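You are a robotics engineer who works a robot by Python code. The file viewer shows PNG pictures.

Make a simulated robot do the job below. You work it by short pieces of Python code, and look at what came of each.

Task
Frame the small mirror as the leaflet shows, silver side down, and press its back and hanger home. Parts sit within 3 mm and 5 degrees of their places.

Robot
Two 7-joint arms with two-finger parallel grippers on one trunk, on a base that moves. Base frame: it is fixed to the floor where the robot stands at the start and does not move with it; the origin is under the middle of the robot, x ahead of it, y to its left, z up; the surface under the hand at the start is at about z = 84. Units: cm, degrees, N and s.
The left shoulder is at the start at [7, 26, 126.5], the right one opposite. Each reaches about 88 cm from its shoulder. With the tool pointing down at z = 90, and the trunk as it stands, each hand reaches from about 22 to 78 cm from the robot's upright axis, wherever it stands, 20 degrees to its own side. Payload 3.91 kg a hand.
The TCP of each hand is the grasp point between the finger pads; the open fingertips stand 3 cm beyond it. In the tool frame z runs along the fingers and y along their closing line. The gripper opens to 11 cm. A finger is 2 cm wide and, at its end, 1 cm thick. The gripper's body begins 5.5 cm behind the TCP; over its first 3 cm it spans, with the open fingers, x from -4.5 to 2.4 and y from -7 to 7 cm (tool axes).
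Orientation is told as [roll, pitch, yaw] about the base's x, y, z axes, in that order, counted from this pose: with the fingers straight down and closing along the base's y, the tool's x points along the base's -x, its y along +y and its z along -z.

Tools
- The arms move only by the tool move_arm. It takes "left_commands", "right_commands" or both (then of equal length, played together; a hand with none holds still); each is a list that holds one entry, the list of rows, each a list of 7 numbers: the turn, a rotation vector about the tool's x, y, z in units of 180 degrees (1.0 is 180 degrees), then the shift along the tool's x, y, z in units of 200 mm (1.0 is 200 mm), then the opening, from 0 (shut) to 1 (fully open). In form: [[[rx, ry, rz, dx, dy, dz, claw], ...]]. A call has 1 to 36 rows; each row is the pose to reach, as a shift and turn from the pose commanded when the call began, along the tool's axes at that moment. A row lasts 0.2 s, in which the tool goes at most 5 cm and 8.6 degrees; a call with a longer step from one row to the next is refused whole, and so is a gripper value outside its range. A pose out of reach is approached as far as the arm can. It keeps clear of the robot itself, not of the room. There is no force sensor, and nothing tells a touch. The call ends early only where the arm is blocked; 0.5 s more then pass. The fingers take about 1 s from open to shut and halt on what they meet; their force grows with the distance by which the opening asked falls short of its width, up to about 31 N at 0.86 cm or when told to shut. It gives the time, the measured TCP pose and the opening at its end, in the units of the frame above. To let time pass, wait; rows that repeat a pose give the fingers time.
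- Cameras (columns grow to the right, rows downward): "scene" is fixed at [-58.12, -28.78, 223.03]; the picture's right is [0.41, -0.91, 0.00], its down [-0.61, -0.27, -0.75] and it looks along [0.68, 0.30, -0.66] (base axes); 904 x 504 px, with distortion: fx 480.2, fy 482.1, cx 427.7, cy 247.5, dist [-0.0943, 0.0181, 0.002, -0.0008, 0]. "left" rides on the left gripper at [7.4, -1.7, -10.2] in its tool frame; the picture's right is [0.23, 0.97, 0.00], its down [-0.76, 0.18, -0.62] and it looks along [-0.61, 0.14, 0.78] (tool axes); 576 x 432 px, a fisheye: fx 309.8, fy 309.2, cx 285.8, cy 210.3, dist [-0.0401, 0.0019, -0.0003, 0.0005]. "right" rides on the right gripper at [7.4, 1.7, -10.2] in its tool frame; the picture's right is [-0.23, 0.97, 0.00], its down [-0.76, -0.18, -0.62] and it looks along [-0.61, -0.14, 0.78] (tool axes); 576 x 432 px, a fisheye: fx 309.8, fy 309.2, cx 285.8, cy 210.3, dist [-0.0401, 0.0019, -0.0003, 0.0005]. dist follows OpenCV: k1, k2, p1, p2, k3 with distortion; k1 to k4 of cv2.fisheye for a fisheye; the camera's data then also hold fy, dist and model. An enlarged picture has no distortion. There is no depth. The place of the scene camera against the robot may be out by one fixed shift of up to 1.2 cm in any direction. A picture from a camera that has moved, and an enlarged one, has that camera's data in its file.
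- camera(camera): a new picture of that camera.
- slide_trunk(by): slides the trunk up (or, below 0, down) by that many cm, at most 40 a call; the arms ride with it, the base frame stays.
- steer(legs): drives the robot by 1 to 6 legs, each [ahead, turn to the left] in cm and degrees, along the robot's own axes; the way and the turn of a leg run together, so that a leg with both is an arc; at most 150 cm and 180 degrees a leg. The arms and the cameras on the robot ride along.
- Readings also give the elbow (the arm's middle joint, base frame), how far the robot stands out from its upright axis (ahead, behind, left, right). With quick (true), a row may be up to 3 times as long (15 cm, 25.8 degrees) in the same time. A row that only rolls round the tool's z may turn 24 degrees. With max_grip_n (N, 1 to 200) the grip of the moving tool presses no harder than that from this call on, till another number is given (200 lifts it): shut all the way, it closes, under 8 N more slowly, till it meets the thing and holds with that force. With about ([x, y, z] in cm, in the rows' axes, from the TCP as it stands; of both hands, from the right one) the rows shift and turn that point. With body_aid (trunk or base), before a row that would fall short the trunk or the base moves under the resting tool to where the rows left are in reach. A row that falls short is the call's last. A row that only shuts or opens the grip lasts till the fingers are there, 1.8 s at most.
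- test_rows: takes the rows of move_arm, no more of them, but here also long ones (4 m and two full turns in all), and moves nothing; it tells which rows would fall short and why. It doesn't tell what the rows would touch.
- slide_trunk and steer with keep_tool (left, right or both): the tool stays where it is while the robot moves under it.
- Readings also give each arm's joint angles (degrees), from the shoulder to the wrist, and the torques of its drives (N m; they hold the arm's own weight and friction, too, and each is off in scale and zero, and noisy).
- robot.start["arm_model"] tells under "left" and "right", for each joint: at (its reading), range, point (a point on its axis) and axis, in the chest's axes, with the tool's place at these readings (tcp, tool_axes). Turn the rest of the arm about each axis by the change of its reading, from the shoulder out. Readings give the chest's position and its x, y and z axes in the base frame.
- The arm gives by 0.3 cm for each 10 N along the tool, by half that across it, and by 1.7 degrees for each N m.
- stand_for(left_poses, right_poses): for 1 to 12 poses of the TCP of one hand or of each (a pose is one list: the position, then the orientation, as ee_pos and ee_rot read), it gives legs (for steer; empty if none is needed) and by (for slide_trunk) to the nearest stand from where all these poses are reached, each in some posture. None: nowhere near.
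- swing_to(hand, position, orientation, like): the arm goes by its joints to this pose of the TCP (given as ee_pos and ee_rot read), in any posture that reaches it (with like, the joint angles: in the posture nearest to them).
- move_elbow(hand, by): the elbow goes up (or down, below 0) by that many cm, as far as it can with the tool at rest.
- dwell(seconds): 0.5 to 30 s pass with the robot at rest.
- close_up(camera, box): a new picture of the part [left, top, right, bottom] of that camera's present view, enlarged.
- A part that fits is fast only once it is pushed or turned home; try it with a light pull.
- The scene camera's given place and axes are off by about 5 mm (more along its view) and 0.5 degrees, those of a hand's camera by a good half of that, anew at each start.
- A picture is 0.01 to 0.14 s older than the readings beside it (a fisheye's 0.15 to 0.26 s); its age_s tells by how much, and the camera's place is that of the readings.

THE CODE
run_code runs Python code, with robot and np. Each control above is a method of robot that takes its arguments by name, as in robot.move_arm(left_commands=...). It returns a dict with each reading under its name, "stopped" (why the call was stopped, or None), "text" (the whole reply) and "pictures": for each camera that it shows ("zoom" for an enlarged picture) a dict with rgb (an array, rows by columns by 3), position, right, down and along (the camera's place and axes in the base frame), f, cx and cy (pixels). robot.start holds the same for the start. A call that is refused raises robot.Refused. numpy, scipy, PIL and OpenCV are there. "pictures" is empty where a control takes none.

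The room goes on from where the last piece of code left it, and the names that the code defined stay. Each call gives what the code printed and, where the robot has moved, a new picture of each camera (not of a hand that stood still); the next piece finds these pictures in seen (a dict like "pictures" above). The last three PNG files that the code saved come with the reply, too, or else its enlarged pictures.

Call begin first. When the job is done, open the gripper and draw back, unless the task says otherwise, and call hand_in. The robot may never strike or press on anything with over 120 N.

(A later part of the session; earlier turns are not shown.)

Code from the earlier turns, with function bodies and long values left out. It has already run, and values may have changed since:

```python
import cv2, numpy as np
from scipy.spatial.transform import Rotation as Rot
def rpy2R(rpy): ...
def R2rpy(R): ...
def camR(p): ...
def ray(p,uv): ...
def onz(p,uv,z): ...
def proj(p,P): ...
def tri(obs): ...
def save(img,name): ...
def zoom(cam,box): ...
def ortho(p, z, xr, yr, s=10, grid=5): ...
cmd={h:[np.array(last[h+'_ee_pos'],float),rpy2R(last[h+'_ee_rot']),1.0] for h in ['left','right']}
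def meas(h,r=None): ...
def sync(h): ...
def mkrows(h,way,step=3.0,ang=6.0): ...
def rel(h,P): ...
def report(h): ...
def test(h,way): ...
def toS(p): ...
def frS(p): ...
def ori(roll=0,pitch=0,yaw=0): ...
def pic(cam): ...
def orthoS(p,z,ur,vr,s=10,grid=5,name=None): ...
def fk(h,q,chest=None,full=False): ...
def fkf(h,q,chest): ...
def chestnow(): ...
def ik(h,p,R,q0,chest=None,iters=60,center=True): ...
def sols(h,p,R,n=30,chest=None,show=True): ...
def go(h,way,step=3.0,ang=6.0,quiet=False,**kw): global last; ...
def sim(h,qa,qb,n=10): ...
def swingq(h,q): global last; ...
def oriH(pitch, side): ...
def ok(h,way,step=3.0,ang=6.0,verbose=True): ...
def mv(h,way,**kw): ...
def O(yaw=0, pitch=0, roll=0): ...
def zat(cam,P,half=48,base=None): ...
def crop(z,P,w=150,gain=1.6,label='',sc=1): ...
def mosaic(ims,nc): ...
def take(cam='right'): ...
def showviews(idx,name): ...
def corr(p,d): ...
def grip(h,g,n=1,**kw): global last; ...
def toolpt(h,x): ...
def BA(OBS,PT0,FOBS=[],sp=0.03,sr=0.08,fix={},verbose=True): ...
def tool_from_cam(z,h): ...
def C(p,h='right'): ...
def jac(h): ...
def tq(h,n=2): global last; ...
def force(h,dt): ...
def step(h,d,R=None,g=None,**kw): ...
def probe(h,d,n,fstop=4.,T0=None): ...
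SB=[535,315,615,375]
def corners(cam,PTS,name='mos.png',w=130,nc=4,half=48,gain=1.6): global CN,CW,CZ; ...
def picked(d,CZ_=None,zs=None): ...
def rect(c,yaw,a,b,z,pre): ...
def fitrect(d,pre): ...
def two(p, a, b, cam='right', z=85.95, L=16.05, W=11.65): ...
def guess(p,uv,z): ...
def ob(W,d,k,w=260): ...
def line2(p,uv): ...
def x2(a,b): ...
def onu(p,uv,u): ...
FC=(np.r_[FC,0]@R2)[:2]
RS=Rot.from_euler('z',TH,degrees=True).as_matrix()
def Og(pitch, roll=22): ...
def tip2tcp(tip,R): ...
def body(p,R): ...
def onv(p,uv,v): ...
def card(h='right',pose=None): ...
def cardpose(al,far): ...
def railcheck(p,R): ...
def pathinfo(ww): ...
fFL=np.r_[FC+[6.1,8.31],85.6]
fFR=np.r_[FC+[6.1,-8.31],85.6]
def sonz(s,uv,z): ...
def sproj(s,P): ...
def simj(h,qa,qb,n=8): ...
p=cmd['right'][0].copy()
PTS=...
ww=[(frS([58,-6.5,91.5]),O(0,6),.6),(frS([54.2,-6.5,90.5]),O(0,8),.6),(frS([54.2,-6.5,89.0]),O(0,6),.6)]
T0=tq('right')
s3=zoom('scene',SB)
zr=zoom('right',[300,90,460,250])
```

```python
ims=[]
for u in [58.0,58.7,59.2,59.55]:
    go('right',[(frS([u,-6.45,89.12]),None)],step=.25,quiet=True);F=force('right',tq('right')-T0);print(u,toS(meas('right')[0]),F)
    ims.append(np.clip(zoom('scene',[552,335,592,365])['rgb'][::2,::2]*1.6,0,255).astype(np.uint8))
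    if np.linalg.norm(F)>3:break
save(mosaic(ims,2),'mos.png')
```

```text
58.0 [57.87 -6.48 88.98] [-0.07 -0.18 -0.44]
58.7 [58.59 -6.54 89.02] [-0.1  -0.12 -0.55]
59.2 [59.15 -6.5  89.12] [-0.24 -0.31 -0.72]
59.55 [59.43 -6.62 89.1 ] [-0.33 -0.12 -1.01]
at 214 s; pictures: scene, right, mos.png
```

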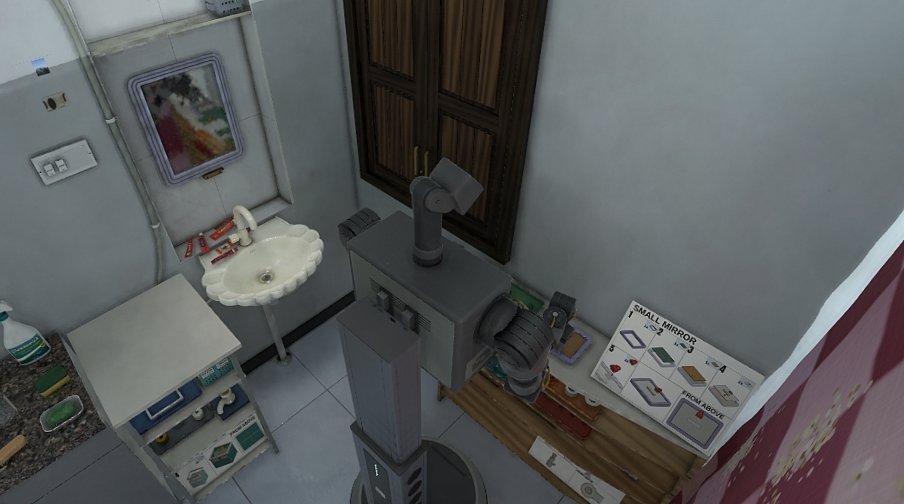

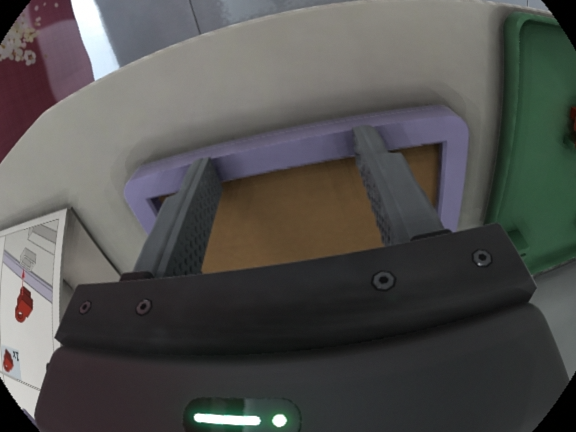

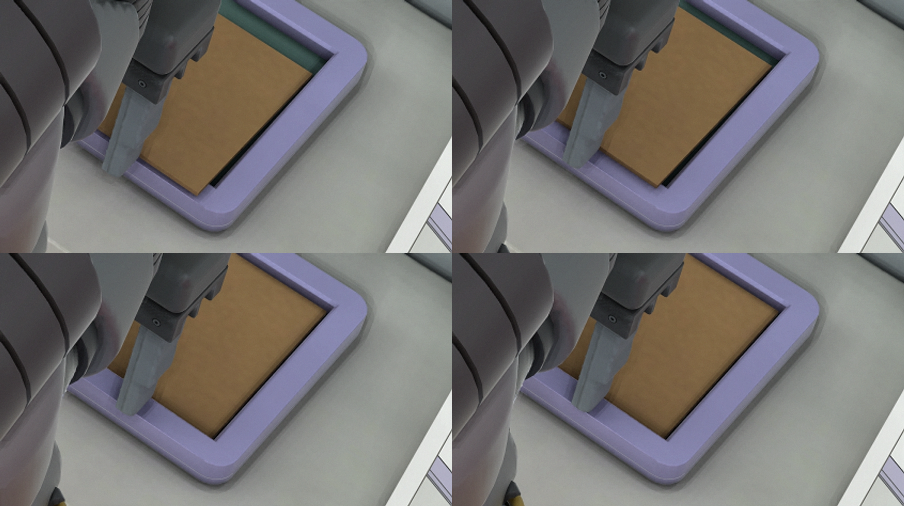

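```python
go('right',[(frS([59.5,-6.45,90.5]),None),(frS([66.2,-6.5,90.5]),None,.9),(frS([66.2,-6.5,88.9]),None,.9)],step=1)
T0=probe('right',[0,0,-.12],8,2.5)
go('right',[(cmd['right'][0]+[0,0,2],None)],step=1,quiet=True)
mv('right',[(frS([65.5,-4,96]),O(-45,0),1),(frS([66,-2.5,99]),O(-90,0),1)])
last=robot.dwell(seconds=.5)
PTS=rect(FC,0,12.2,16.62,85.6,'f')
C7=corners('right',PTS,w=170)
```

```text
right pos [ 59.7  -29.24  88.83] uvz [66.15 -6.54 88.83] rpy [  0.3   0.3 -20.5] w 9.9 err [-0.06 -0.02 -0.07] 0.4deg 
  q [28.4, -5.5, -9.5, 63.4, 1.1, -92.6, 11.2] tq [15.73, -0.24, 0.07, 4.65, 0.29, 0.06, -0.21] elbow [29.03, -24.96, 109.69] stopped: None
cmd [66.2  -6.5  88.78] meas [66.08 -6.55 88.85] F [ 0.1 -0.3 -0.3] dT [ 0.  -0.1 -0.3  0.1  0.  -0.  -0. ]
cmd [66.2  -6.5  88.66] meas [66.01 -6.58 88.6 ] F [ 0.2 -0.2 -0. ] dT [-0.  -0.1 -0.1 -0.1 -0.  -0.  -0.1]
cmd [66.2  -6.5  88.54] meas [66.16 -6.53 88.54] F [-0.1  0.  -0. ] dT [ 0.1  0.1 -0.1  0.   0.   0.  -0. ]
cmd [66.2  -6.5  88.42] meas [66.18 -6.54 88.32] F [-0.  -0.1  0.1] dT [-0.   0.  -0.1 -0.   0.   0.   0. ]
cmd [66.2 -6.5 88.3] meas [66.19 -6.54 88.26] F [-0.3  0.1  0.7] dT [-0.4  0.3 -0.1 -0.   0.   0.1 -0. ]
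cmd [66.2  -6.5  88.18] meas [66.12 -6.47 88.34] F [-1.   0.   3.3] dT [-1.2  0.4  0.  -0.8  0.   0.2  0. ]
right pos [ 60.91 -25.39  98.87] uvz [65.94 -2.51 98.87] rpy [   0.1    0.  -110.7] w 11.01 err [-0.06  0.01 -0.13] 0.3deg 
  q [34.7, -3.9, -30.2, 73.5, 41.9, -110.9, 79.0] tq [16.75, -0.78, 1.42, 4.12, 0.26, -0.09, -0.23] elbow [31.71, -25.54, 111.95] stopped: None
at 232 s; pictures: scene, right, mos.png
```

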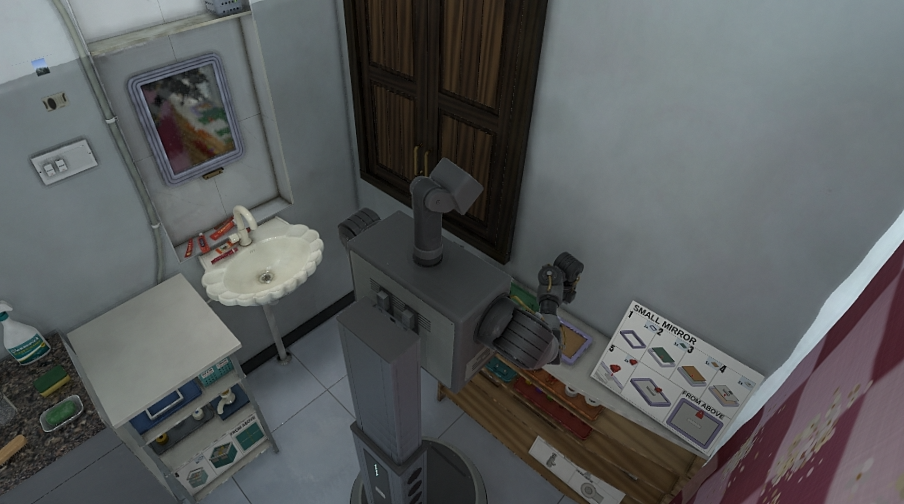

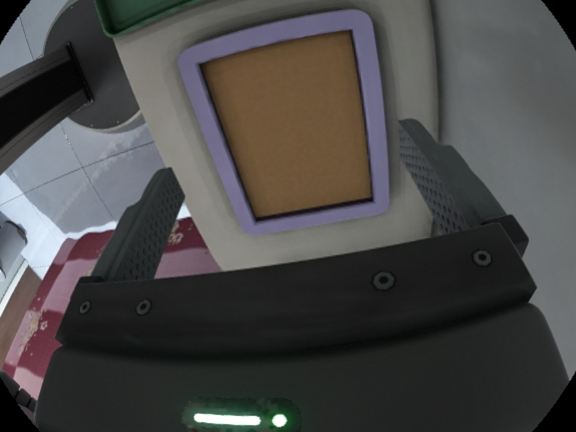

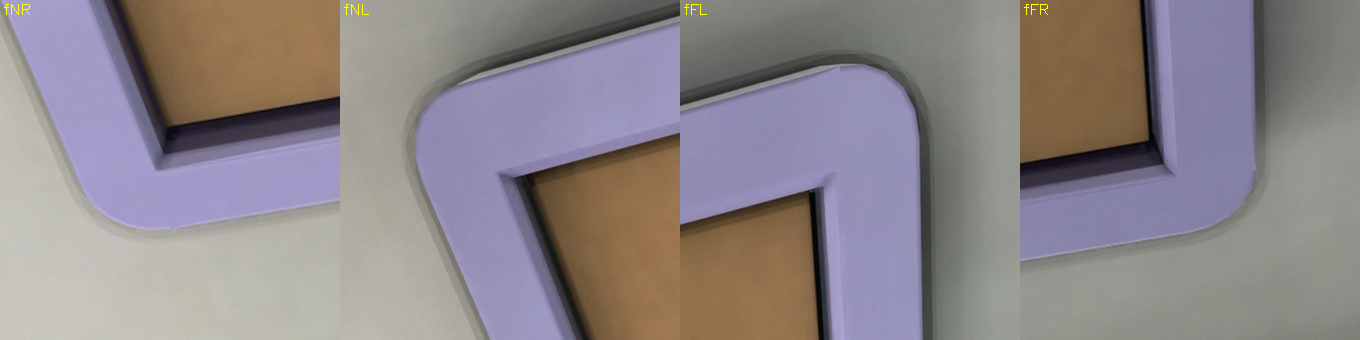

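```python
f=picked({'fNR':(155,171),'fNL':(497,173),'fFL':(836,172),'fFR':(1177,177)});c,a=fitrect(f,'f');print(f)
print(picked({'fNR':(162,153),'fNL':(514,177),'fFL':(823,187),'fFR':(1164,163)},zs=85.42))
print(picked({'fNR':(166,127),'fNL':(533,185),'fFL':(810,200),'fFR':(1149,141)},zs=85.02))
FC=c;FY=a
if mv('right',[(frS([63,-5,101]),O(-90,15))]):
    last=robot.steer(legs=[[0,28]]);sync('left');sync('right');report('right');print(toS(last['chest position']),last['robot x, y, heading'],last['stopped'])
```

```text
f centre [66.12 -6.6 ] size 12.25 x 16.66 yaw 0.05 0.10
{'fNR': array([ 60.02, -14.92,  85.6 ]), 'fNL': array([59.98,  1.71, 85.6 ]), 'fFL': array([72.24,  1.75, 85.6 ]), 'fFR': array([ 72.26, -14.94,  85.6 ])}
{'fNR': array([ 60.19, -14.7 ,  85.42]), 'fNL': array([60.19,  1.57, 85.42]), 'fFL': array([72.04,  1.57, 85.42]), 'fFR': array([ 72.08, -14.72,  85.42])}
{'fNR': array([ 60.3 , -14.47,  85.02]), 'fNL': array([60.34,  1.32, 85.02]), 'fFL': array([71.88,  1.38, 85.02]), 'fFR': array([ 71.91, -14.48,  85.02])}
right pos [ 57.17 -26.69 100.93] uvz [ 62.89  -5.03 100.93] rpy [  15.2    0.1 -110.6] w 11.01 err [-0.11  0.01 -0.07] 0.3deg 
  q [27.0, 6.4, -39.2, 96.7, 45.7, -107.2, 85.0] tq [14.57, 0.27, 2.53, 3.99, 0.19, 0.17, -0.21] elbow [25.74, -30.28, 108.62] stopped: None
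right pos [ 66.52  -1.03 100.92] uvz [ 62.69  22.28 100.92] rpy [ 15.    0.2 -82.6] w 11.01 err [0. 0. 0.] 0.0deg 
  q [27.1, 6.3, -39.2, 96.6, 45.6, -107.3, 85.0] tq [13.95, -0.08, 2.41, 4.35, 0.32, 0.34, -0.2] elbow [40.42, -18.86, 108.67] stopped: None
[  7.83   8.18 141.32] [10.05, 4.91, 8.8] None
at 235 s; pictures: scene, right, left
```

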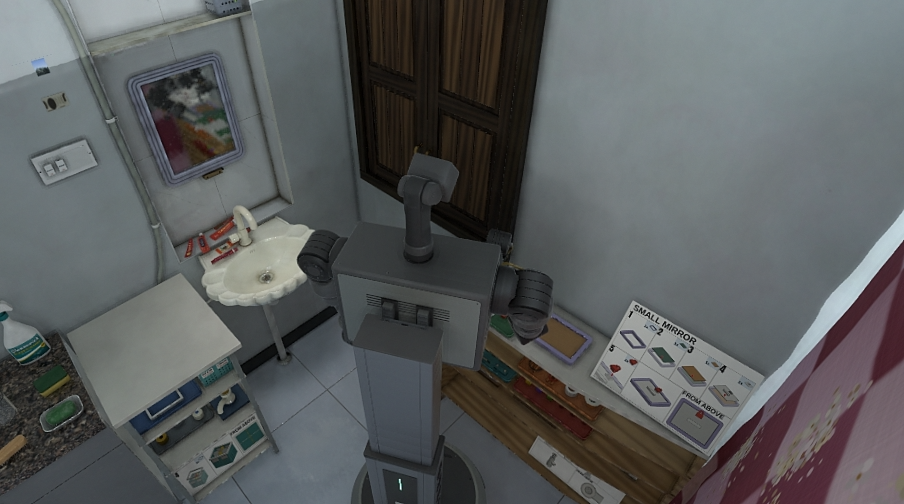

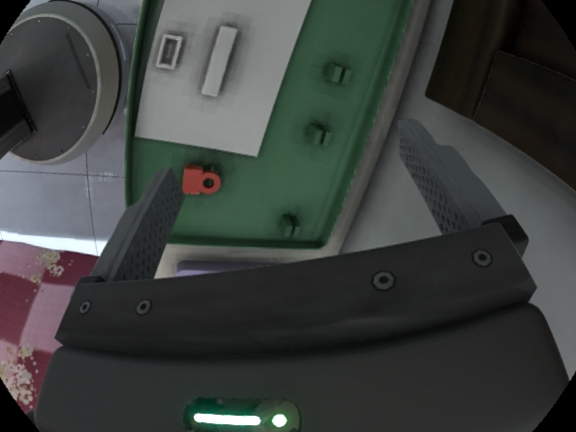

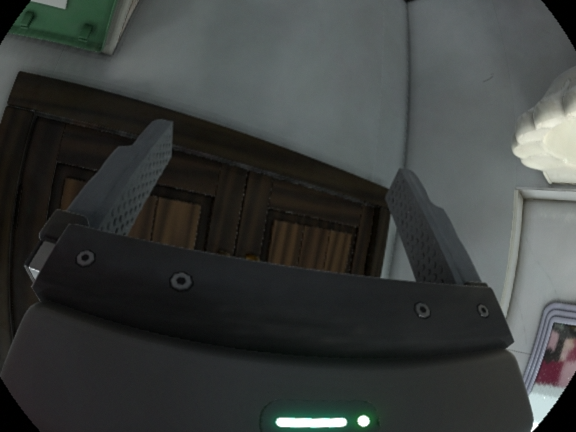

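```python
BCc=np.array([60.4,25.56]);BY=-4.2
def bp(du,dv,z): return np.r_[BCc,z]+Rot.from_euler('z',BY,degrees=True).as_matrix()@[du,dv,0]
PB={**rect(BCc,BY,11.6,16,84.73,'b'),'hR':bp(0,-3,85.6),'hL':bp(0,3,85.6),'sock':bp(-3.7,0,85.4),'han':[60.6,14.9,86]}
X1=corners('right',PB,name='m1.png',w=150)
mv('right',[(frS([60.6,27,96]),O(-94,0))])
last=robot.dwell(seconds=.5)
X2=corners('right',PB,name='m2.png',w=150)
```

```text
right pos [66.26  4.24 96.05] uvz [60.6  27.12 96.05] rpy [   0.    -0.3 -114.2] w 11.01 err [0.05 0.11 0.05] 0.4deg 
  q [32.9, -5.6, -36.9, 71.1, 53.4, -108.7, 105.4] tq [16.08, -1.92, 1.13, 4.42, 0.25, 0.03, -0.16] elbow [42.12, -10.73, 111.44] stopped: None
at 238 s; pictures: scene, right, m1.png, m2.png
```

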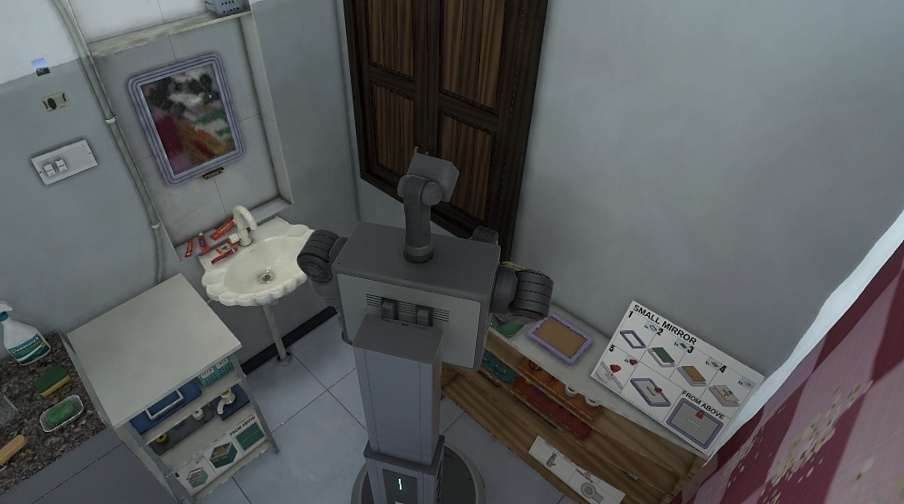

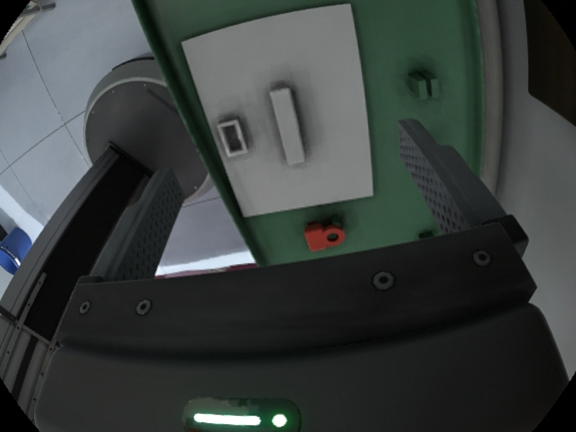

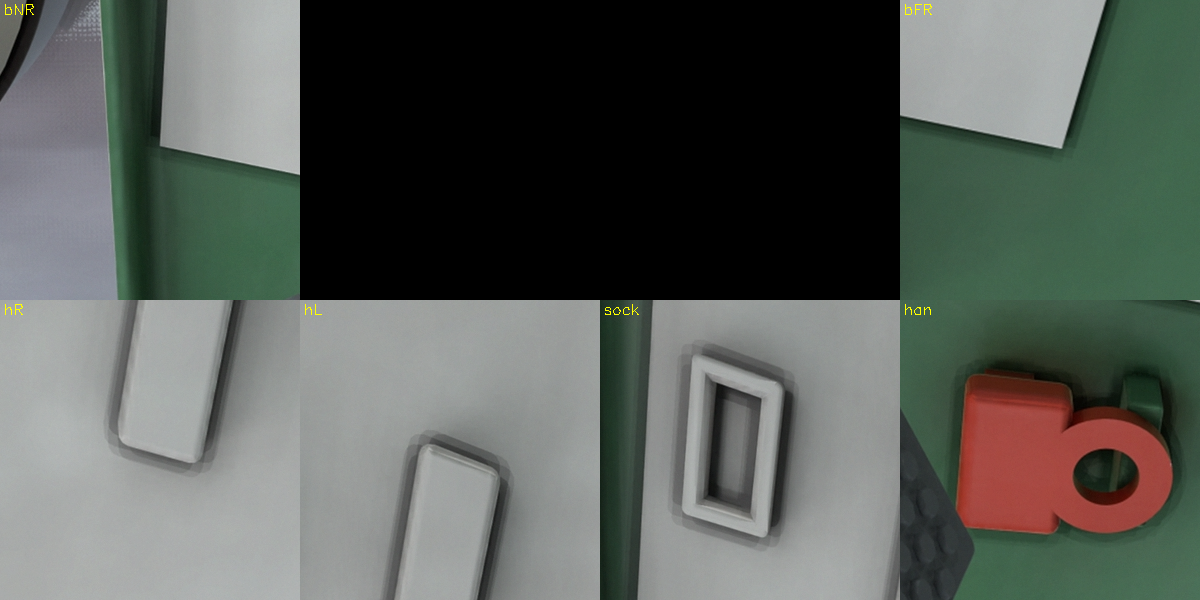

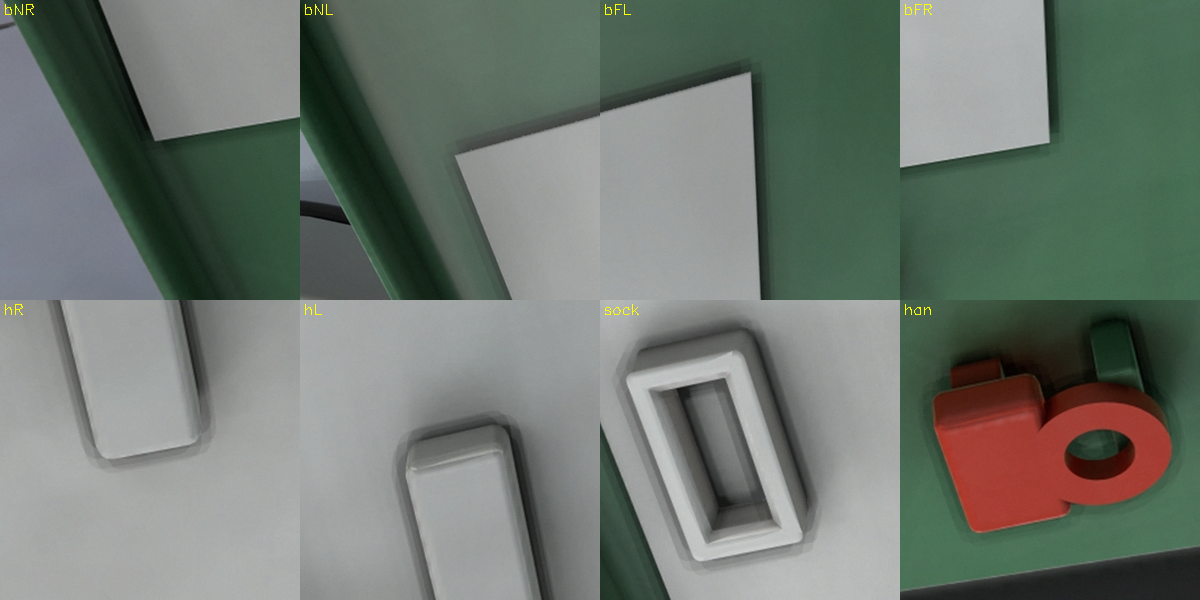

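```python
CW=300
d=picked({'bNR':(155,140),'bNL':(456,156),'bFL':(750,73),'bFR':(1049,143)},X2);BCc,BY=fitrect(d,'b')
def t2(k,a,b,Wa=X1,Wb=X2,w=300):
    X,e=tri([ob(Wa,{k:a},k,w),ob(Wb,{k:b},k,w)]);X=toS(X);print(k,X,e,'in back',(X-np.r_[BCc,0])@Rot.from_euler('z',BY,degrees=True).as_matrix());return X
t2('bNR',(161,146),(155,140));t2('bFR',(1062,149),(1049,143))
for a,b in [((705,373),(648,390)),((766,392),(727,377)),((754,520),(781,527)),((695,505),(705,543))]: t2('sock',a,b)
t2('hR',(160,452),(150,451));t2('hL',(462,462),(456,462));t2('han',(1106,477),(1099,455))
Rb=Rot.from_euler('z',BY,degrees=True).as_matrix()
for z in [85.6,85.9]:
    print(z,[(picked({k:uv},X2,z)[k]-np.r_[BCc,0])@Rb for k,uv in [('hR',(82,400)),('hR',(193,400)),('hL',(413,520)),('hL',(514,520))]])
```

```text
b centre [60.44 25.58] size 11.51 x 15.87 yaw -4.29 -4.22
bNR [54.2  18.08 84.76] [0.08, 0.08] in back [-5.67 -7.94 84.76]
bFR [65.68 17.2  84.78] [0.1, 0.1] in back [ 5.85 -7.97 84.78]
sock [55.95 27.08 85.74] [0.07, 0.07] in back [-4.59  1.16 85.74]
sock [57.04 27.04 85.97] [0.06, 0.06] in back [-3.5   1.21 85.97]
sock [56.85 24.77 85.69] [0.07, 0.07] in back [-3.52 -1.07 85.69]
sock [55.75 24.79 85.6 ] [0.08, 0.08] in back [-4.62 -1.13 85.6 ]
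hR [60.31 22.72 85.92] [0.1, 0.1] in back [ 0.09 -2.86 85.92]
hL [60.74 28.47 86.07] [0.08, 0.08] in back [ 0.09  2.9  86.07]
han [61.4  14.67 86.15] [0.09, 0.09] in back [  1.77 -10.81  86.15]
85.6 [array([-0.73, -2.08, 85.6 ]), array([ 0.65, -2.38, 85.6 ]), array([-0.75,  2.2 , 85.6 ]), array([ 0.57,  1.91, 85.6 ])]
85.9 [array([-0.7 , -1.93, 85.9 ]), array([ 0.66, -2.22, 85.9 ]), array([-0.71,  2.29, 85.9 ]), array([ 0.58,  2.01, 85.9 ])]
at 238 s; pictures: none, as the robot has not moved
```

```python
Rk=O(-90+BY,0)
mv('right',[(frS([BCc[0]+.03,BCc[1],91]),Rk,.25),(frS([BCc[0]+.03,BCc[1],88.9]),Rk,.25)],step=1)
T0=tq('right');report('right')
zz=zoom('right',[200,40,380,220]);save(np.clip(zz['rgb']*1.3,0,255).astype(np.uint8),'z.png')
print(toS(tool_from_cam(zz,'right')[0]))
```

```text
right pos [65.68  2.78 88.78] uvz [60.57 25.55 88.78] rpy [  -0.2   -0.1 -114.7] w 3.07 err [ 0.08 -0.06 -0.12] 0.2deg 
  q [27.7, -10.9, -24.2, 62.1, 49.7, -93.0, 100.0] tq [15.08, -2.76, -0.36, 4.64, 0.3, -0.01, -0.18] elbow [39.36, -8.28, 109.87] stopped: None
right pos [65.71  2.81 88.82] uvz [60.59 25.59 88.82] rpy [  -0.2   -0.2 -114.7] w 2.99 err [ 0.11 -0.03 -0.08] 0.3deg 
  q [27.8, -10.9, -24.2, 62.1, 49.8, -93.0, 100.1] tq [15.17, -2.41, -0.36, 4.68, 0.3, -0.08, -0.15] elbow [39.24, -8.3, 109.92] stopped: None
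[60.44 25.75 88.91]
at 241 s; pictures: scene, right, z.png
```

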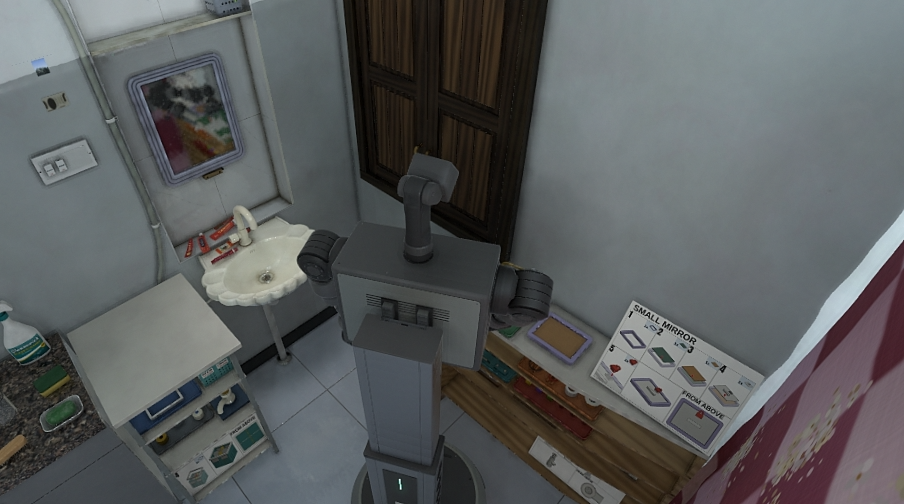

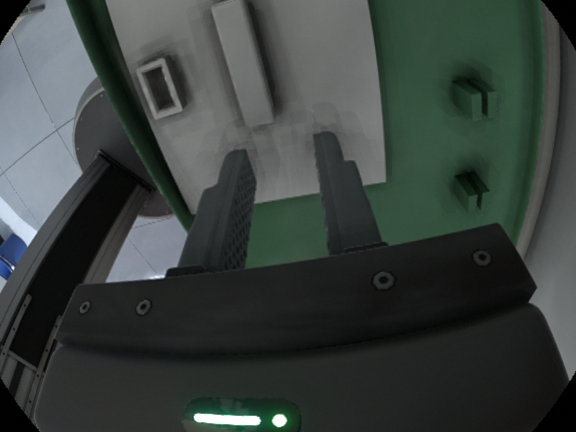

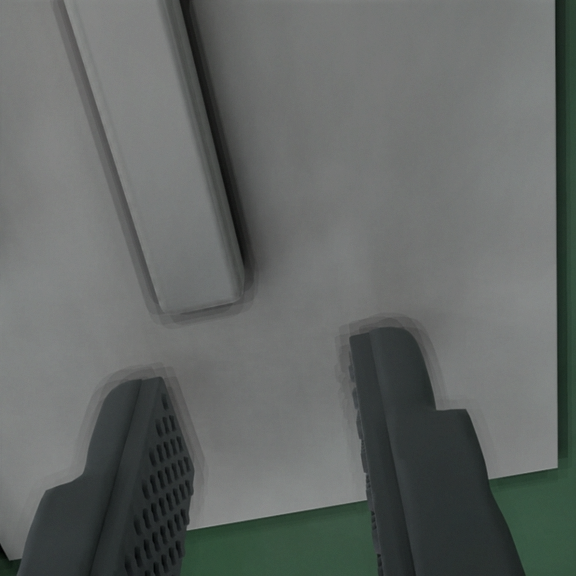

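```python
cur=seen['right']
print('now: back FR corner',toS(onz(C(cur),[386,182],84.75)),'handle end',toS(onz(C(cur),[260,125],86)),'clips',toS(onz(C(cur),[[485,105],[478,198]],86.5)))
print('cam',toS(cur['position']))
go('right',[(frS([60.5,25.6,92]),None)],step=1)
mv('right',[(frS([60.6,27,96]),O(-94,0),1.)])
last=robot.dwell(seconds=.5)
cur2=pic('right')
s3=zoom('scene',[480,280,600,370]);save(np.clip(s3['rgb']*1.6,0,255).astype(np.uint8),'s.png')
```

```text
now: back FR corner [[65.26 22.22 84.75]] handle end [[59.99 27.79 86.  ]] clips [[70.55 26.6  86.5 ]
 [70.42 20.96 86.5 ]]
cam [62.75 33.04 99.12]
right pos [65.74  2.84 91.99] uvz [60.6  25.63 91.99] rpy [   0.     0.  -114.6] w 2.73 err [ 0.11 -0.01 -0.01] 0.1deg 
  q [29.1, -7.4, -31.1, 67.9, 53.3, -101.1, 101.5] tq [15.08, -1.73, 0.24, 4.44, 0.32, 0.02, -0.13] elbow [40.12, -10.27, 109.85] stopped: None
right pos [66.38  4.1  95.96] uvz [60.76 27.03 95.96] rpy [   0.3   -0.1 -114.7] w 11.0 err [ 0.17 -0.03 -0.04] 0.4deg 
  q [32.9, -5.4, -37.3, 71.3, 54.6, -108.7, 105.1] tq [16.05, -2.28, 1.27, 4.19, 0.21, 0.02, -0.19] elbow [42.3, -11.08, 110.99] stopped: None
at 244 s; pictures: scene, right, s.png
```

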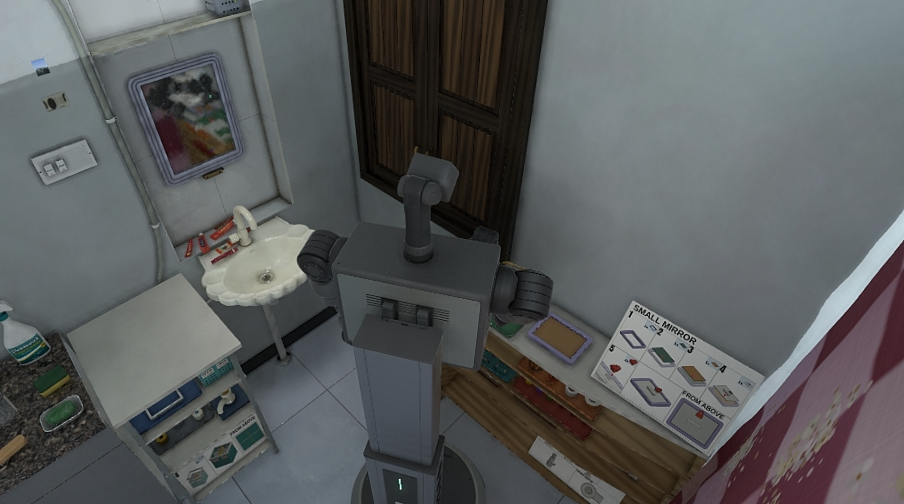

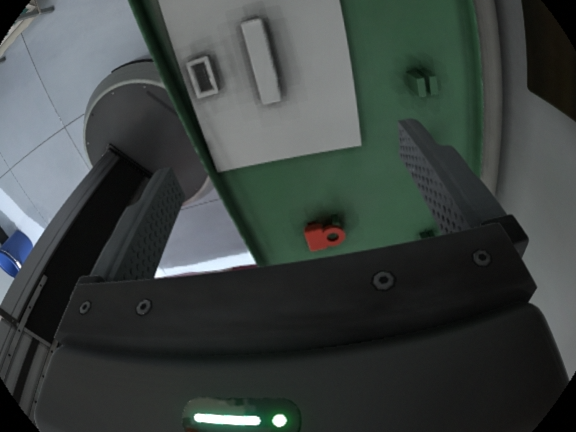

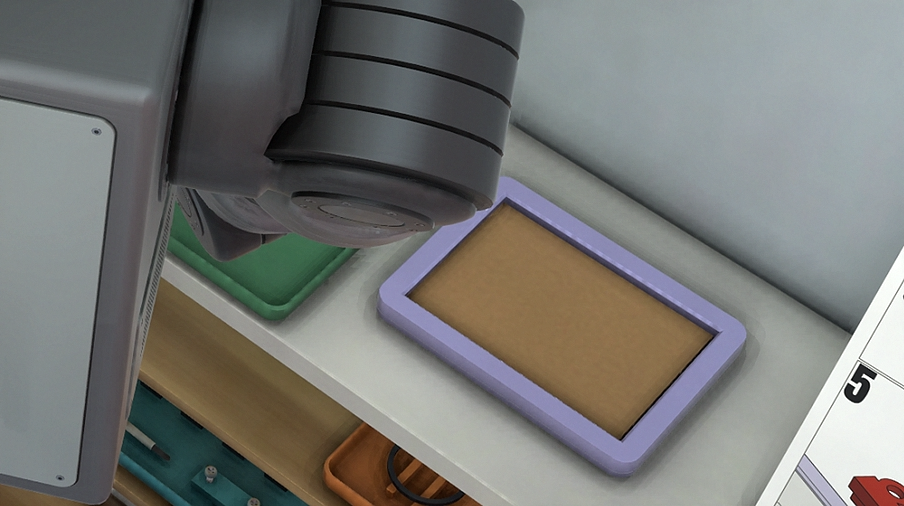

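```python
mv('right',[(frS([60.2,33,96]),O(-94,0),1.)])
last=robot.dwell(seconds=.5)
BCc=np.array([60.1,30.6]);BY=-4.2
PB={**rect(BCc,BY,11.55,15.9,84.75,'b'),'hR':bp(0,-2.9,86),'hL':bp(0,2.9,86),'sock':bp(-4,0,85.7)}
X3=corners('right',PB,name='m2.png',w=150)
```

```text
right pos [68.06  9.97 96.03] uvz [60.29 33.12 96.03] rpy [   0.3   -0.2 -114.7] w 11.0 err [0.12 0.08 0.03] 0.4deg 
  q [36.1, -14.3, -29.6, 59.8, 39.9, -100.2, 116.0] tq [16.19, -3.22, 0.18, 4.6, 0.39, -0.1, -0.23] elbow [42.76, -5.44, 113.57] stopped: None
at 246 s; pictures: scene, right, m2.png
```

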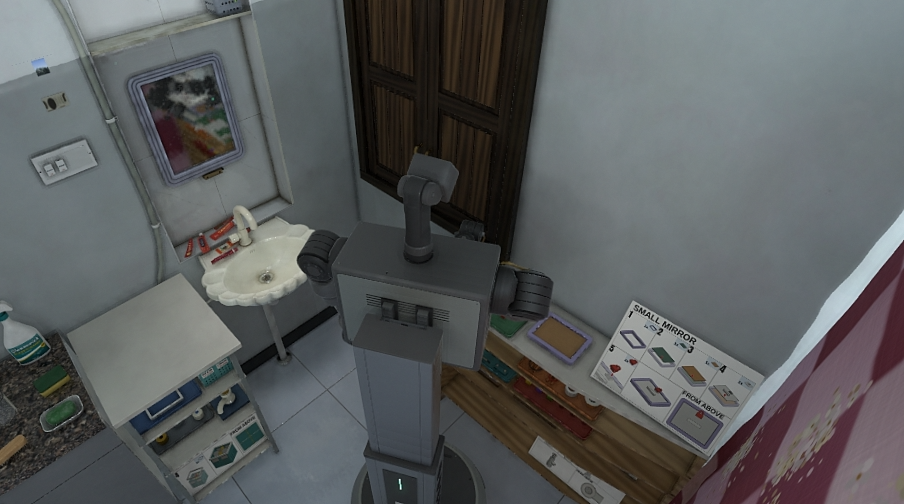

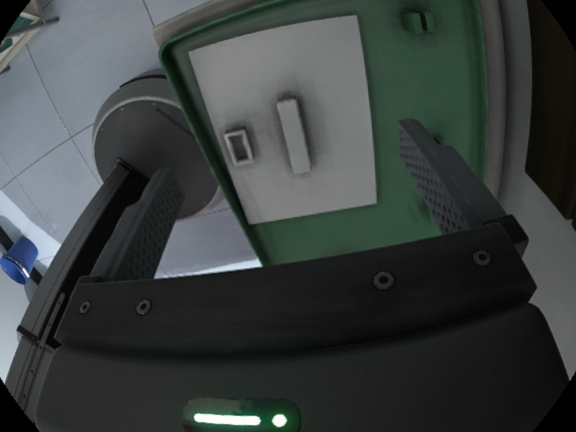

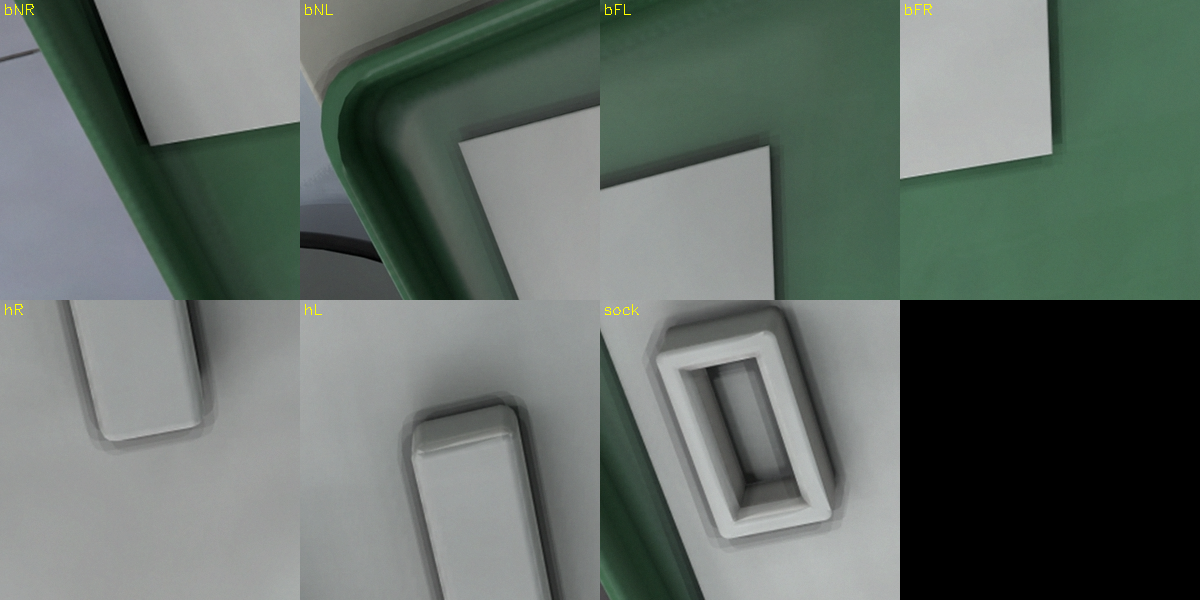

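```python
d=picked({'bNR':(149,145),'bNL':(459,143),'bFL':(769,146),'bFR':(1052,153)},X3);BCc,BY=fitrect(d,'b')
Rk=O(-90+BY,0)
mv('right',[(frS([BCc[0],BCc[1],91]),Rk,.25),(frS([BCc[0],BCc[1],88.9]),Rk,.25)],step=1)
T0=tq('right');report('right')
zz=zoom('right',[200,40,380,220]);save(np.clip(zz['rgb']*1.3,0,255).astype(np.uint8),'z.png')
```

```text
b centre [60.24 30.65] size 11.50 x 15.83 yaw -5.00 -4.99
right pos [67.25  7.75 88.9 ] uvz [60.3  30.76 88.9 ] rpy [   0.    -0.1 -115.4] w 2.75 err [0.09 0.08 0.  ] 0.1deg 
  q [30.5, -12.5, -20.4, 57.1, 12.3, -89.9, 135.6] tq [15.71, -3.46, -0.18, 4.95, 0.27, 0.07, -0.23] elbow [40.33, -7.26, 110.86] stopped: None
right pos [67.22  7.76 88.91] uvz [60.27 30.76 88.91] rpy [   0.1   -0.1 -115.3] w 2.75 err [0.06 0.09 0.01] 0.2deg 
  q [30.4, -12.5, -20.4, 57.2, 12.3, -89.9, 135.6] tq [15.82, -2.76, -0.13, 4.95, 0.31, -0.03, -0.14] elbow [40.33, -7.26, 110.86] stopped: None
at 250 s; pictures: scene, right, z.png
```

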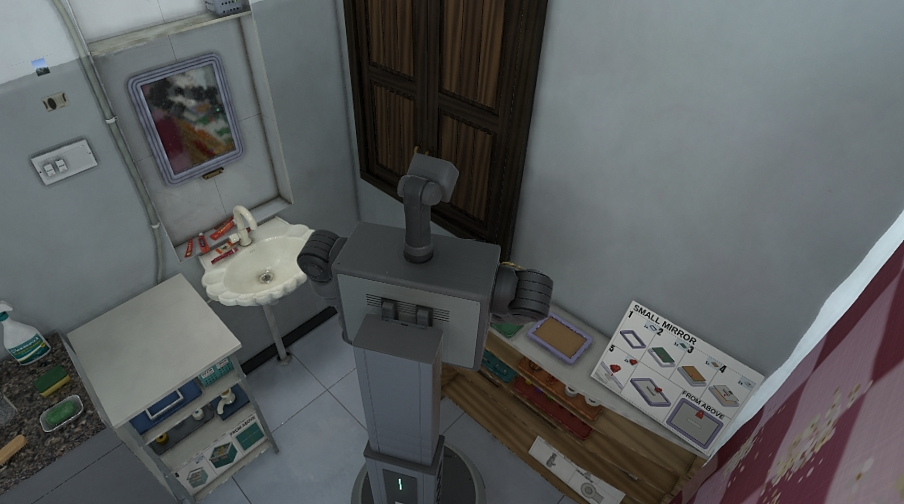

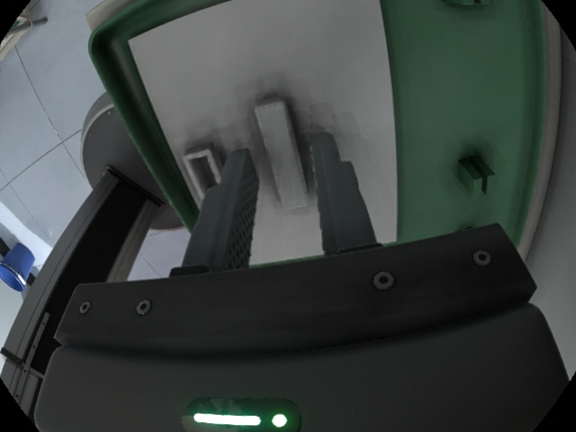

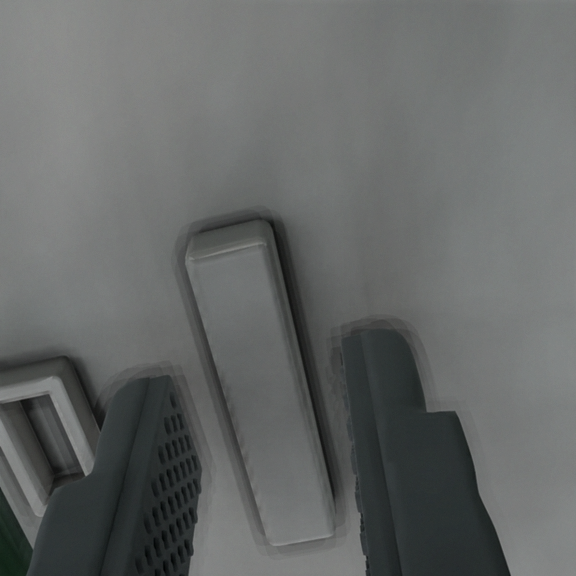

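```python
go('right',[(cmd['right'][0]+[0,0,-.4],None)],step=.3,quiet=True)
T0=probe('right',[0,0,-.12],8,1.5)
zt=toS(meas('right')[0])[2];print('touch',zt)
go('right',[(frS([BCc[0],BCc[1],zt+.2]),None)],step=.3)
print(grip('right',0,1,max_grip_n=200));T=tq('right');print(force('right',T-T0));report('right');zgrip=toS(meas('right')[0])[2]
go('right',[(cmd['right'][0]+frS([.1,0,1.0]),None),(cmd['right'][0]+frS([.5,0,4.3]),None)],step=.5)
T=tq('right');print(force('right',T-T0))
```

```text
cmd [60.24 30.65 88.38] meas [60.31 30.77 88.37] F [ 0.1 -0.1  0. ] dT [-0.1 -0.1 -0.   0.  -0.  -0.   0. ]
cmd [60.24 30.65 88.26] meas [60.32 30.74 88.33] F [ 0.3 -0.2  0.2] dT [-0.2 -0.3 -0.  -0.1 -0.  -0.   0. ]
cmd [60.24 30.65 88.14] meas [60.32 30.58 88.19] F [ 0.1 -0.1 -0.4] dT [ 0.3 -0.1 -0.2  0.  -0.  -0.  -0. ]
cmd [60.24 30.65 88.02] meas [60.25 30.66 88.08] F [ 0.1 -0.1 -0. ] dT [ 0.1 -0.1 -0.1 -0.  -0.   0.   0. ]
cmd [60.24 30.65 87.9 ] meas [60.27 30.74 87.89] F [ 0.3 -0.2 -0. ] dT [-0.  -0.3 -0.1 -0.   0.  -0.  -0. ]
cmd [60.24 30.65 87.78] meas [60.21 30.75 87.72] F [ 0.3 -0.2  0.2] dT [-0.1 -0.3 -0.1 -0.2  0.  -0.  -0. ]
cmd [60.24 30.65 87.66] meas [60.36 30.86 87.68] F [ 0.1 -0.1  0.2] dT [-0.1 -0.1  0.  -0.1 -0.  -0.   0. ]
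cmd [60.24 30.65 87.54] meas [60.36 30.86 87.65] F [ 0.1 -0.7  1.9] dT [-0.8 -0.1 -0.  -0.5 -0.1  0.1  0. ]
touch 87.65
right pos [67.19  7.83 87.86] uvz [60.22 30.81 87.86] rpy [   0.1   -0.1 -115.3] w 2.73 err [0.03 0.16 0.01] 0.2deg 
  q [30.5, -12.8, -19.9, 55.1, 12.3, -87.9, 135.3] tq [15.99, -3.22, -0.14, 4.58, 0.34, 0.08, -0.19] elbow [40.14, -7.24, 111.18] stopped: None
1.28
[ 0.2  -0.28 -0.2 ]
right pos [67.3   7.7  87.89] uvz [60.37 30.73 87.89] rpy [   0.1   -0.1 -115.3] w 1.28 err [0.14 0.03 0.04] 0.2deg 
  q [30.8, -12.9, -19.8, 54.6, 12.3, -87.7, 135.3] tq [15.57, -3.31, -0.21, 5.01, 0.31, 0.04, -0.17] elbow [40.19, -7.44, 111.44] stopped: None
right pos [67.75  7.47 92.1 ] uvz [60.87 30.67 92.1 ] rpy [   0.1   -0.1 -115.3] w 1.28 err [ 0.13 -0.02 -0.05] 0.2deg 
  q [31.0, -11.8, -21.6, 62.8, 13.9, -95.9, 134.6] tq [16.36, -2.79, -0.23, 4.85, 0.3, -0.05, -0.18] elbow [40.71, -7.85, 111.24] stopped: None
[-0.13 -0.21 -0.46]
at 269 s; pictures: scene, right
```

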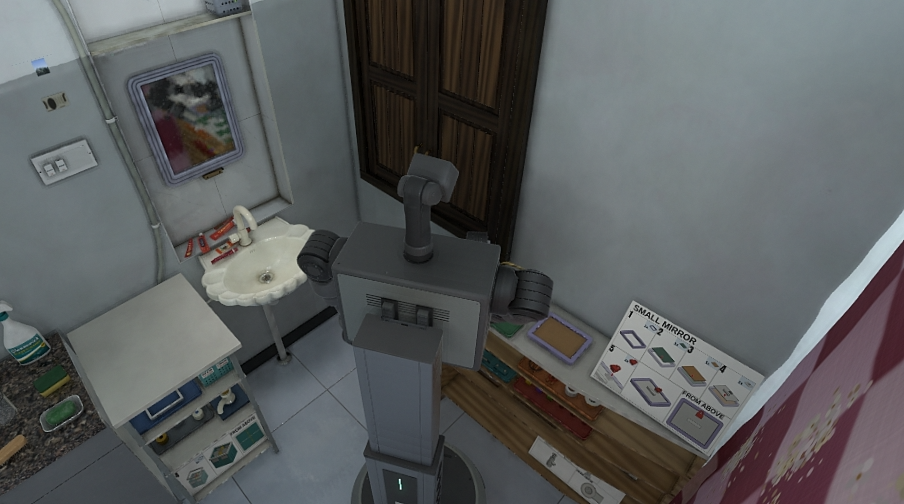

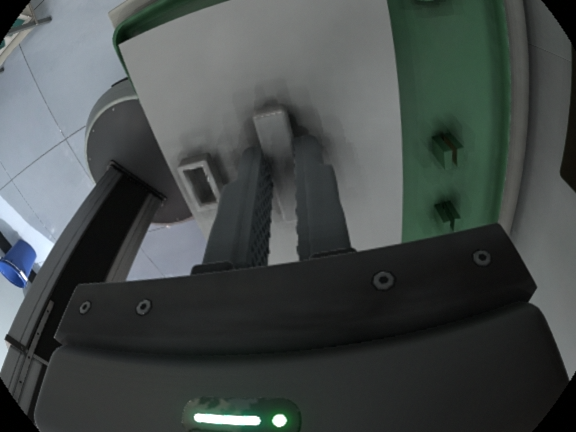

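```python
go('right',[(cmd['right'][0]+frS([0,-1,.6]),None)],step=.6,quiet=True)
last=robot.steer(legs=[[0,-28]]);sync('left');sync('right');report('right');print(toS(last['chest position']),last['robot x, y, heading'],last['stopped'])
y0=R2rpy(RS.T@cmd['right'][1])[2];print(y0)
ww=[(frS([66,-3,92.8]),O(-90,0)),(frS([66.1,-6.5,92.5]),O(-30,0)),(frS([66.1,-6.5,92.5]),O(30,0)),(frS([66.1,-6.5,92.5]),O(90,0))]
print(ok('right',ww,step=3,ang=7))
```

```text
right pos [ 61.53 -20.23  92.8 ] uvz [64.72  2.54 92.8 ] rpy [   0.    -0.2 -143.2] w 1.28 err [0. 0. 0.] 0.0deg 
  q [29.9, -10.7, -21.7, 66.4, 14.2, -98.2, 134.1] tq [16.15, -2.34, -0.2, 4.67, 0.34, -0.02, -0.15] elbow [30.72, -21.07, 110.55] stopped: None
[  7.69   8.22 141.18] [9.95, 5.16, -18.9] None
-122.75
32 right hand would fall short: row 28, 29, 30, 31, 32 (row 28: joint 5, 7 at its end (1 is at the shoulder); short by 0.1 cm and 58.0 degrees; another posture of the arm reaches the last pose; with body_aid the robot looks for a place from which the rows are in reach)
False
at 272 s; pictures: scene, right, left
```

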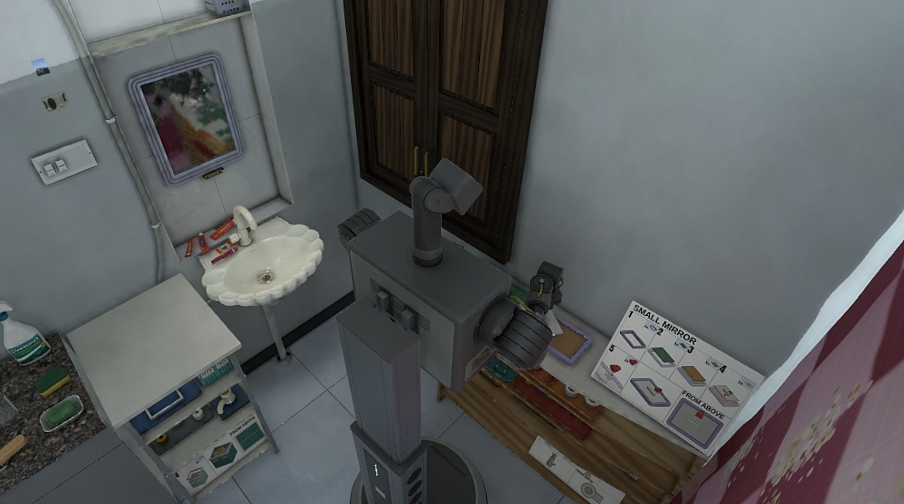

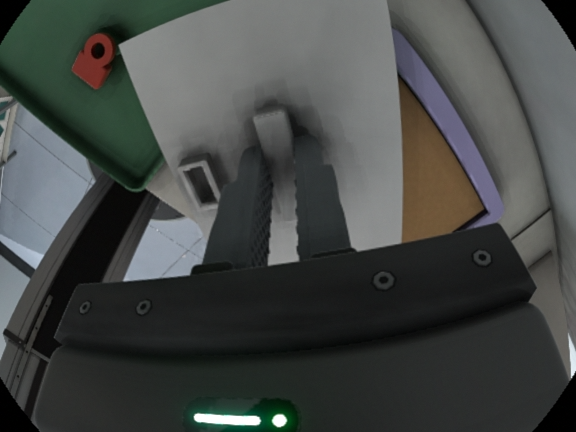

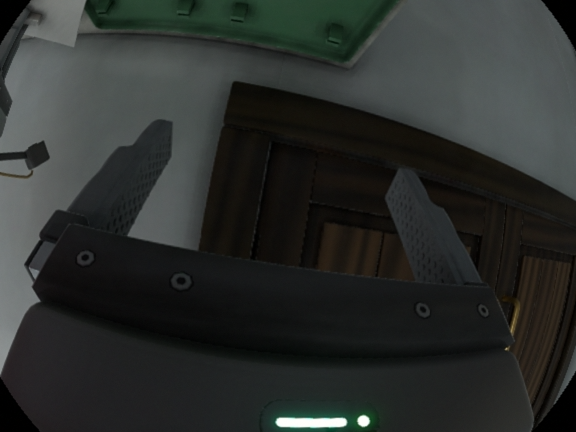

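```python
if mv('right',ww[:2],step=2,ang=6): mv('right',ww[2:],step=2,ang=6)
last=robot.dwell(seconds=.5)
```

```text
right pos [ 59.74 -29.28  92.43] uvz [66.21 -6.56 92.43] rpy [  0.1  -0.1 -50.3] w 1.28 err [ 0.08 -0.09 -0.07] 0.2deg 
  q [29.3, -5.9, -1.7, 68.7, -28.1, -99.2, 63.4] tq [16.63, 0.23, -0.25, 4.61, 0.26, 0.03, -0.15] elbow [29.41, -24.77, 110.07] stopped: None
right pos [ 59.7  -29.34  92.47] uvz [66.19 -6.63 92.47] rpy [ 0.1 -0.4 69.7] w 1.28 err [ 0.04 -0.15 -0.03] 0.4deg 
  q [36.7, -4.4, 4.2, 55.5, -70.4, -96.2, -19.2] tq [17.62, 0.92, -0.05, 4.17, 0.29, 0.0, -0.21] elbow [32.44, -27.7, 113.13] stopped: None
at 280 s; pictures: scene, right
```

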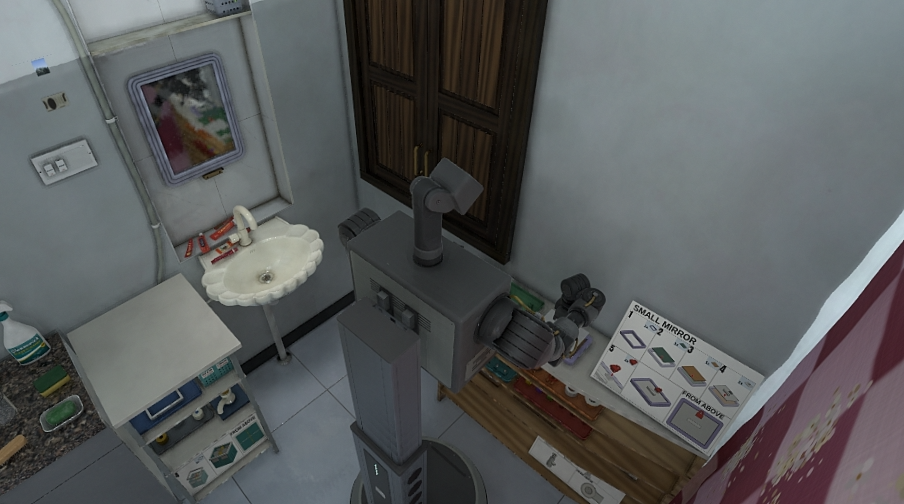

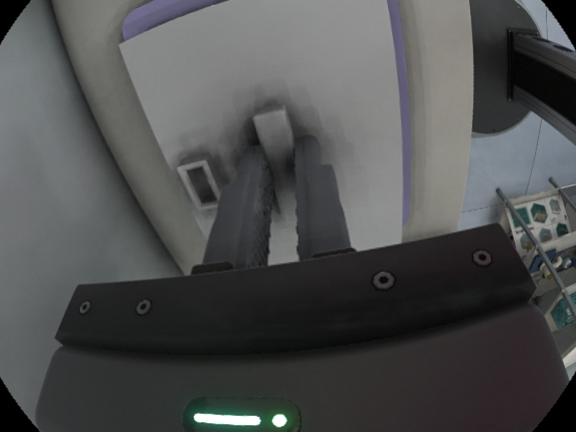

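```python
mv('right',[(frS([FC[0],FC[1],89.95]),O(90+FY,0))],step=.6)
T0=tq('right');report('right')
def zoomat(cam,P,half=48):
    # works a little outside the picture too
    b=pic(cam);uv=proj(C(b,cam),frS(P))[0]
    if uv[1]<half*.4: box=[uv[0]-60,0,uv[0]+60,max(10,2*uv[1])]
    else: box=[uv[0]-half,max(0,uv[1]-half),uv[0]+half,uv[1]+half]
    z=zoom(cam,box);z['cam']=cam;return z
def tiles(cam,PTS,zplane,r=2.0,s=80,nc=4,name='mos.png',gain=1.4):
    ims=[]
    for k,P in PTS.items():
        z=zoomat(cam,P);c=np.round(np.array(P[:2])*2)/2
        zp=zplane if zplane is not None else P[2]
        im=orthoS(C(z,cam),zp,(c[0]-r,c[0]+r),(c[1]-r,c[1]+r),s=s,grid=0);im=np.clip(im*gain,0,255).astype(np.uint8)
        cv2.putText(im,'%s u%.1f v%.1f'%(k,c[0],c[1]),(3,14),0,.45,(255,255,0),1);n=im.shape[0]
        for t in np.arange(-r,r+.01,.5):
            a=int(round(n/2-t*s));cv2.line(im,(a,n-8),(a,n),(255,255,0),1);cv2.line(im,(0,a),(8,a),(255,255,0),1)
        cv2.drawMarker(im,(n//2,n//2),(255,0,0),0,8,1);ims.append(im);TL[k]=(c,zp,n,s,toS(C(z,cam)['position']))
    save(mosaic(ims,nc),name)
TL={}
def tp(k,x,y,z=None):
    c,zp,n,s,o=TL[k];P=np.array([c[0]-((y%n)-n/2+.5)/s,c[1]-((x%n)-n/2+.5)/s,zp])
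    return P if z is None else o+(P-o)*(z-o[2])/(zp-o[2])
AL={'FR':[FC[0]+6.3,FC[1]-8.5,85.6],'NR':[FC[0]-6.3,FC[1]-8.5,85.6],'Fm':[FC[0]+6.6,FC[1]-3,85.6],'Nm':[FC[0]-6.6,FC[1]+3,85.6]}
tiles('right',AL,85.6)
```

```text
right pos [ 59.61 -29.35  89.85] uvz [66.11 -6.67 89.85] rpy [ 0.1 -0.3 69.6] w 1.28 err [-0.04 -0.06 -0.1 ] 0.3deg 
  q [36.7, -1.1, -4.5, 52.3, -63.8, -87.6, -20.7] tq [18.04, 1.15, 0.41, 4.56, 0.37, 0.03, -0.19] elbow [32.45, -29.14, 112.69] stopped: None
right pos [ 59.61 -29.38  89.87] uvz [66.12 -6.7  89.87] rpy [ 0.  -0.3 69.6] w 1.28 err [-0.04 -0.09 -0.08] 0.3deg 
  q [36.7, -1.0, -4.5, 52.3, -63.8, -87.6, -20.6] tq [17.47, 0.96, 0.48, 4.49, 0.28, -0.06, -0.16] elbow [32.45, -29.14, 112.69] stopped: None
at 283 s; pictures: scene, right, mos.png
```

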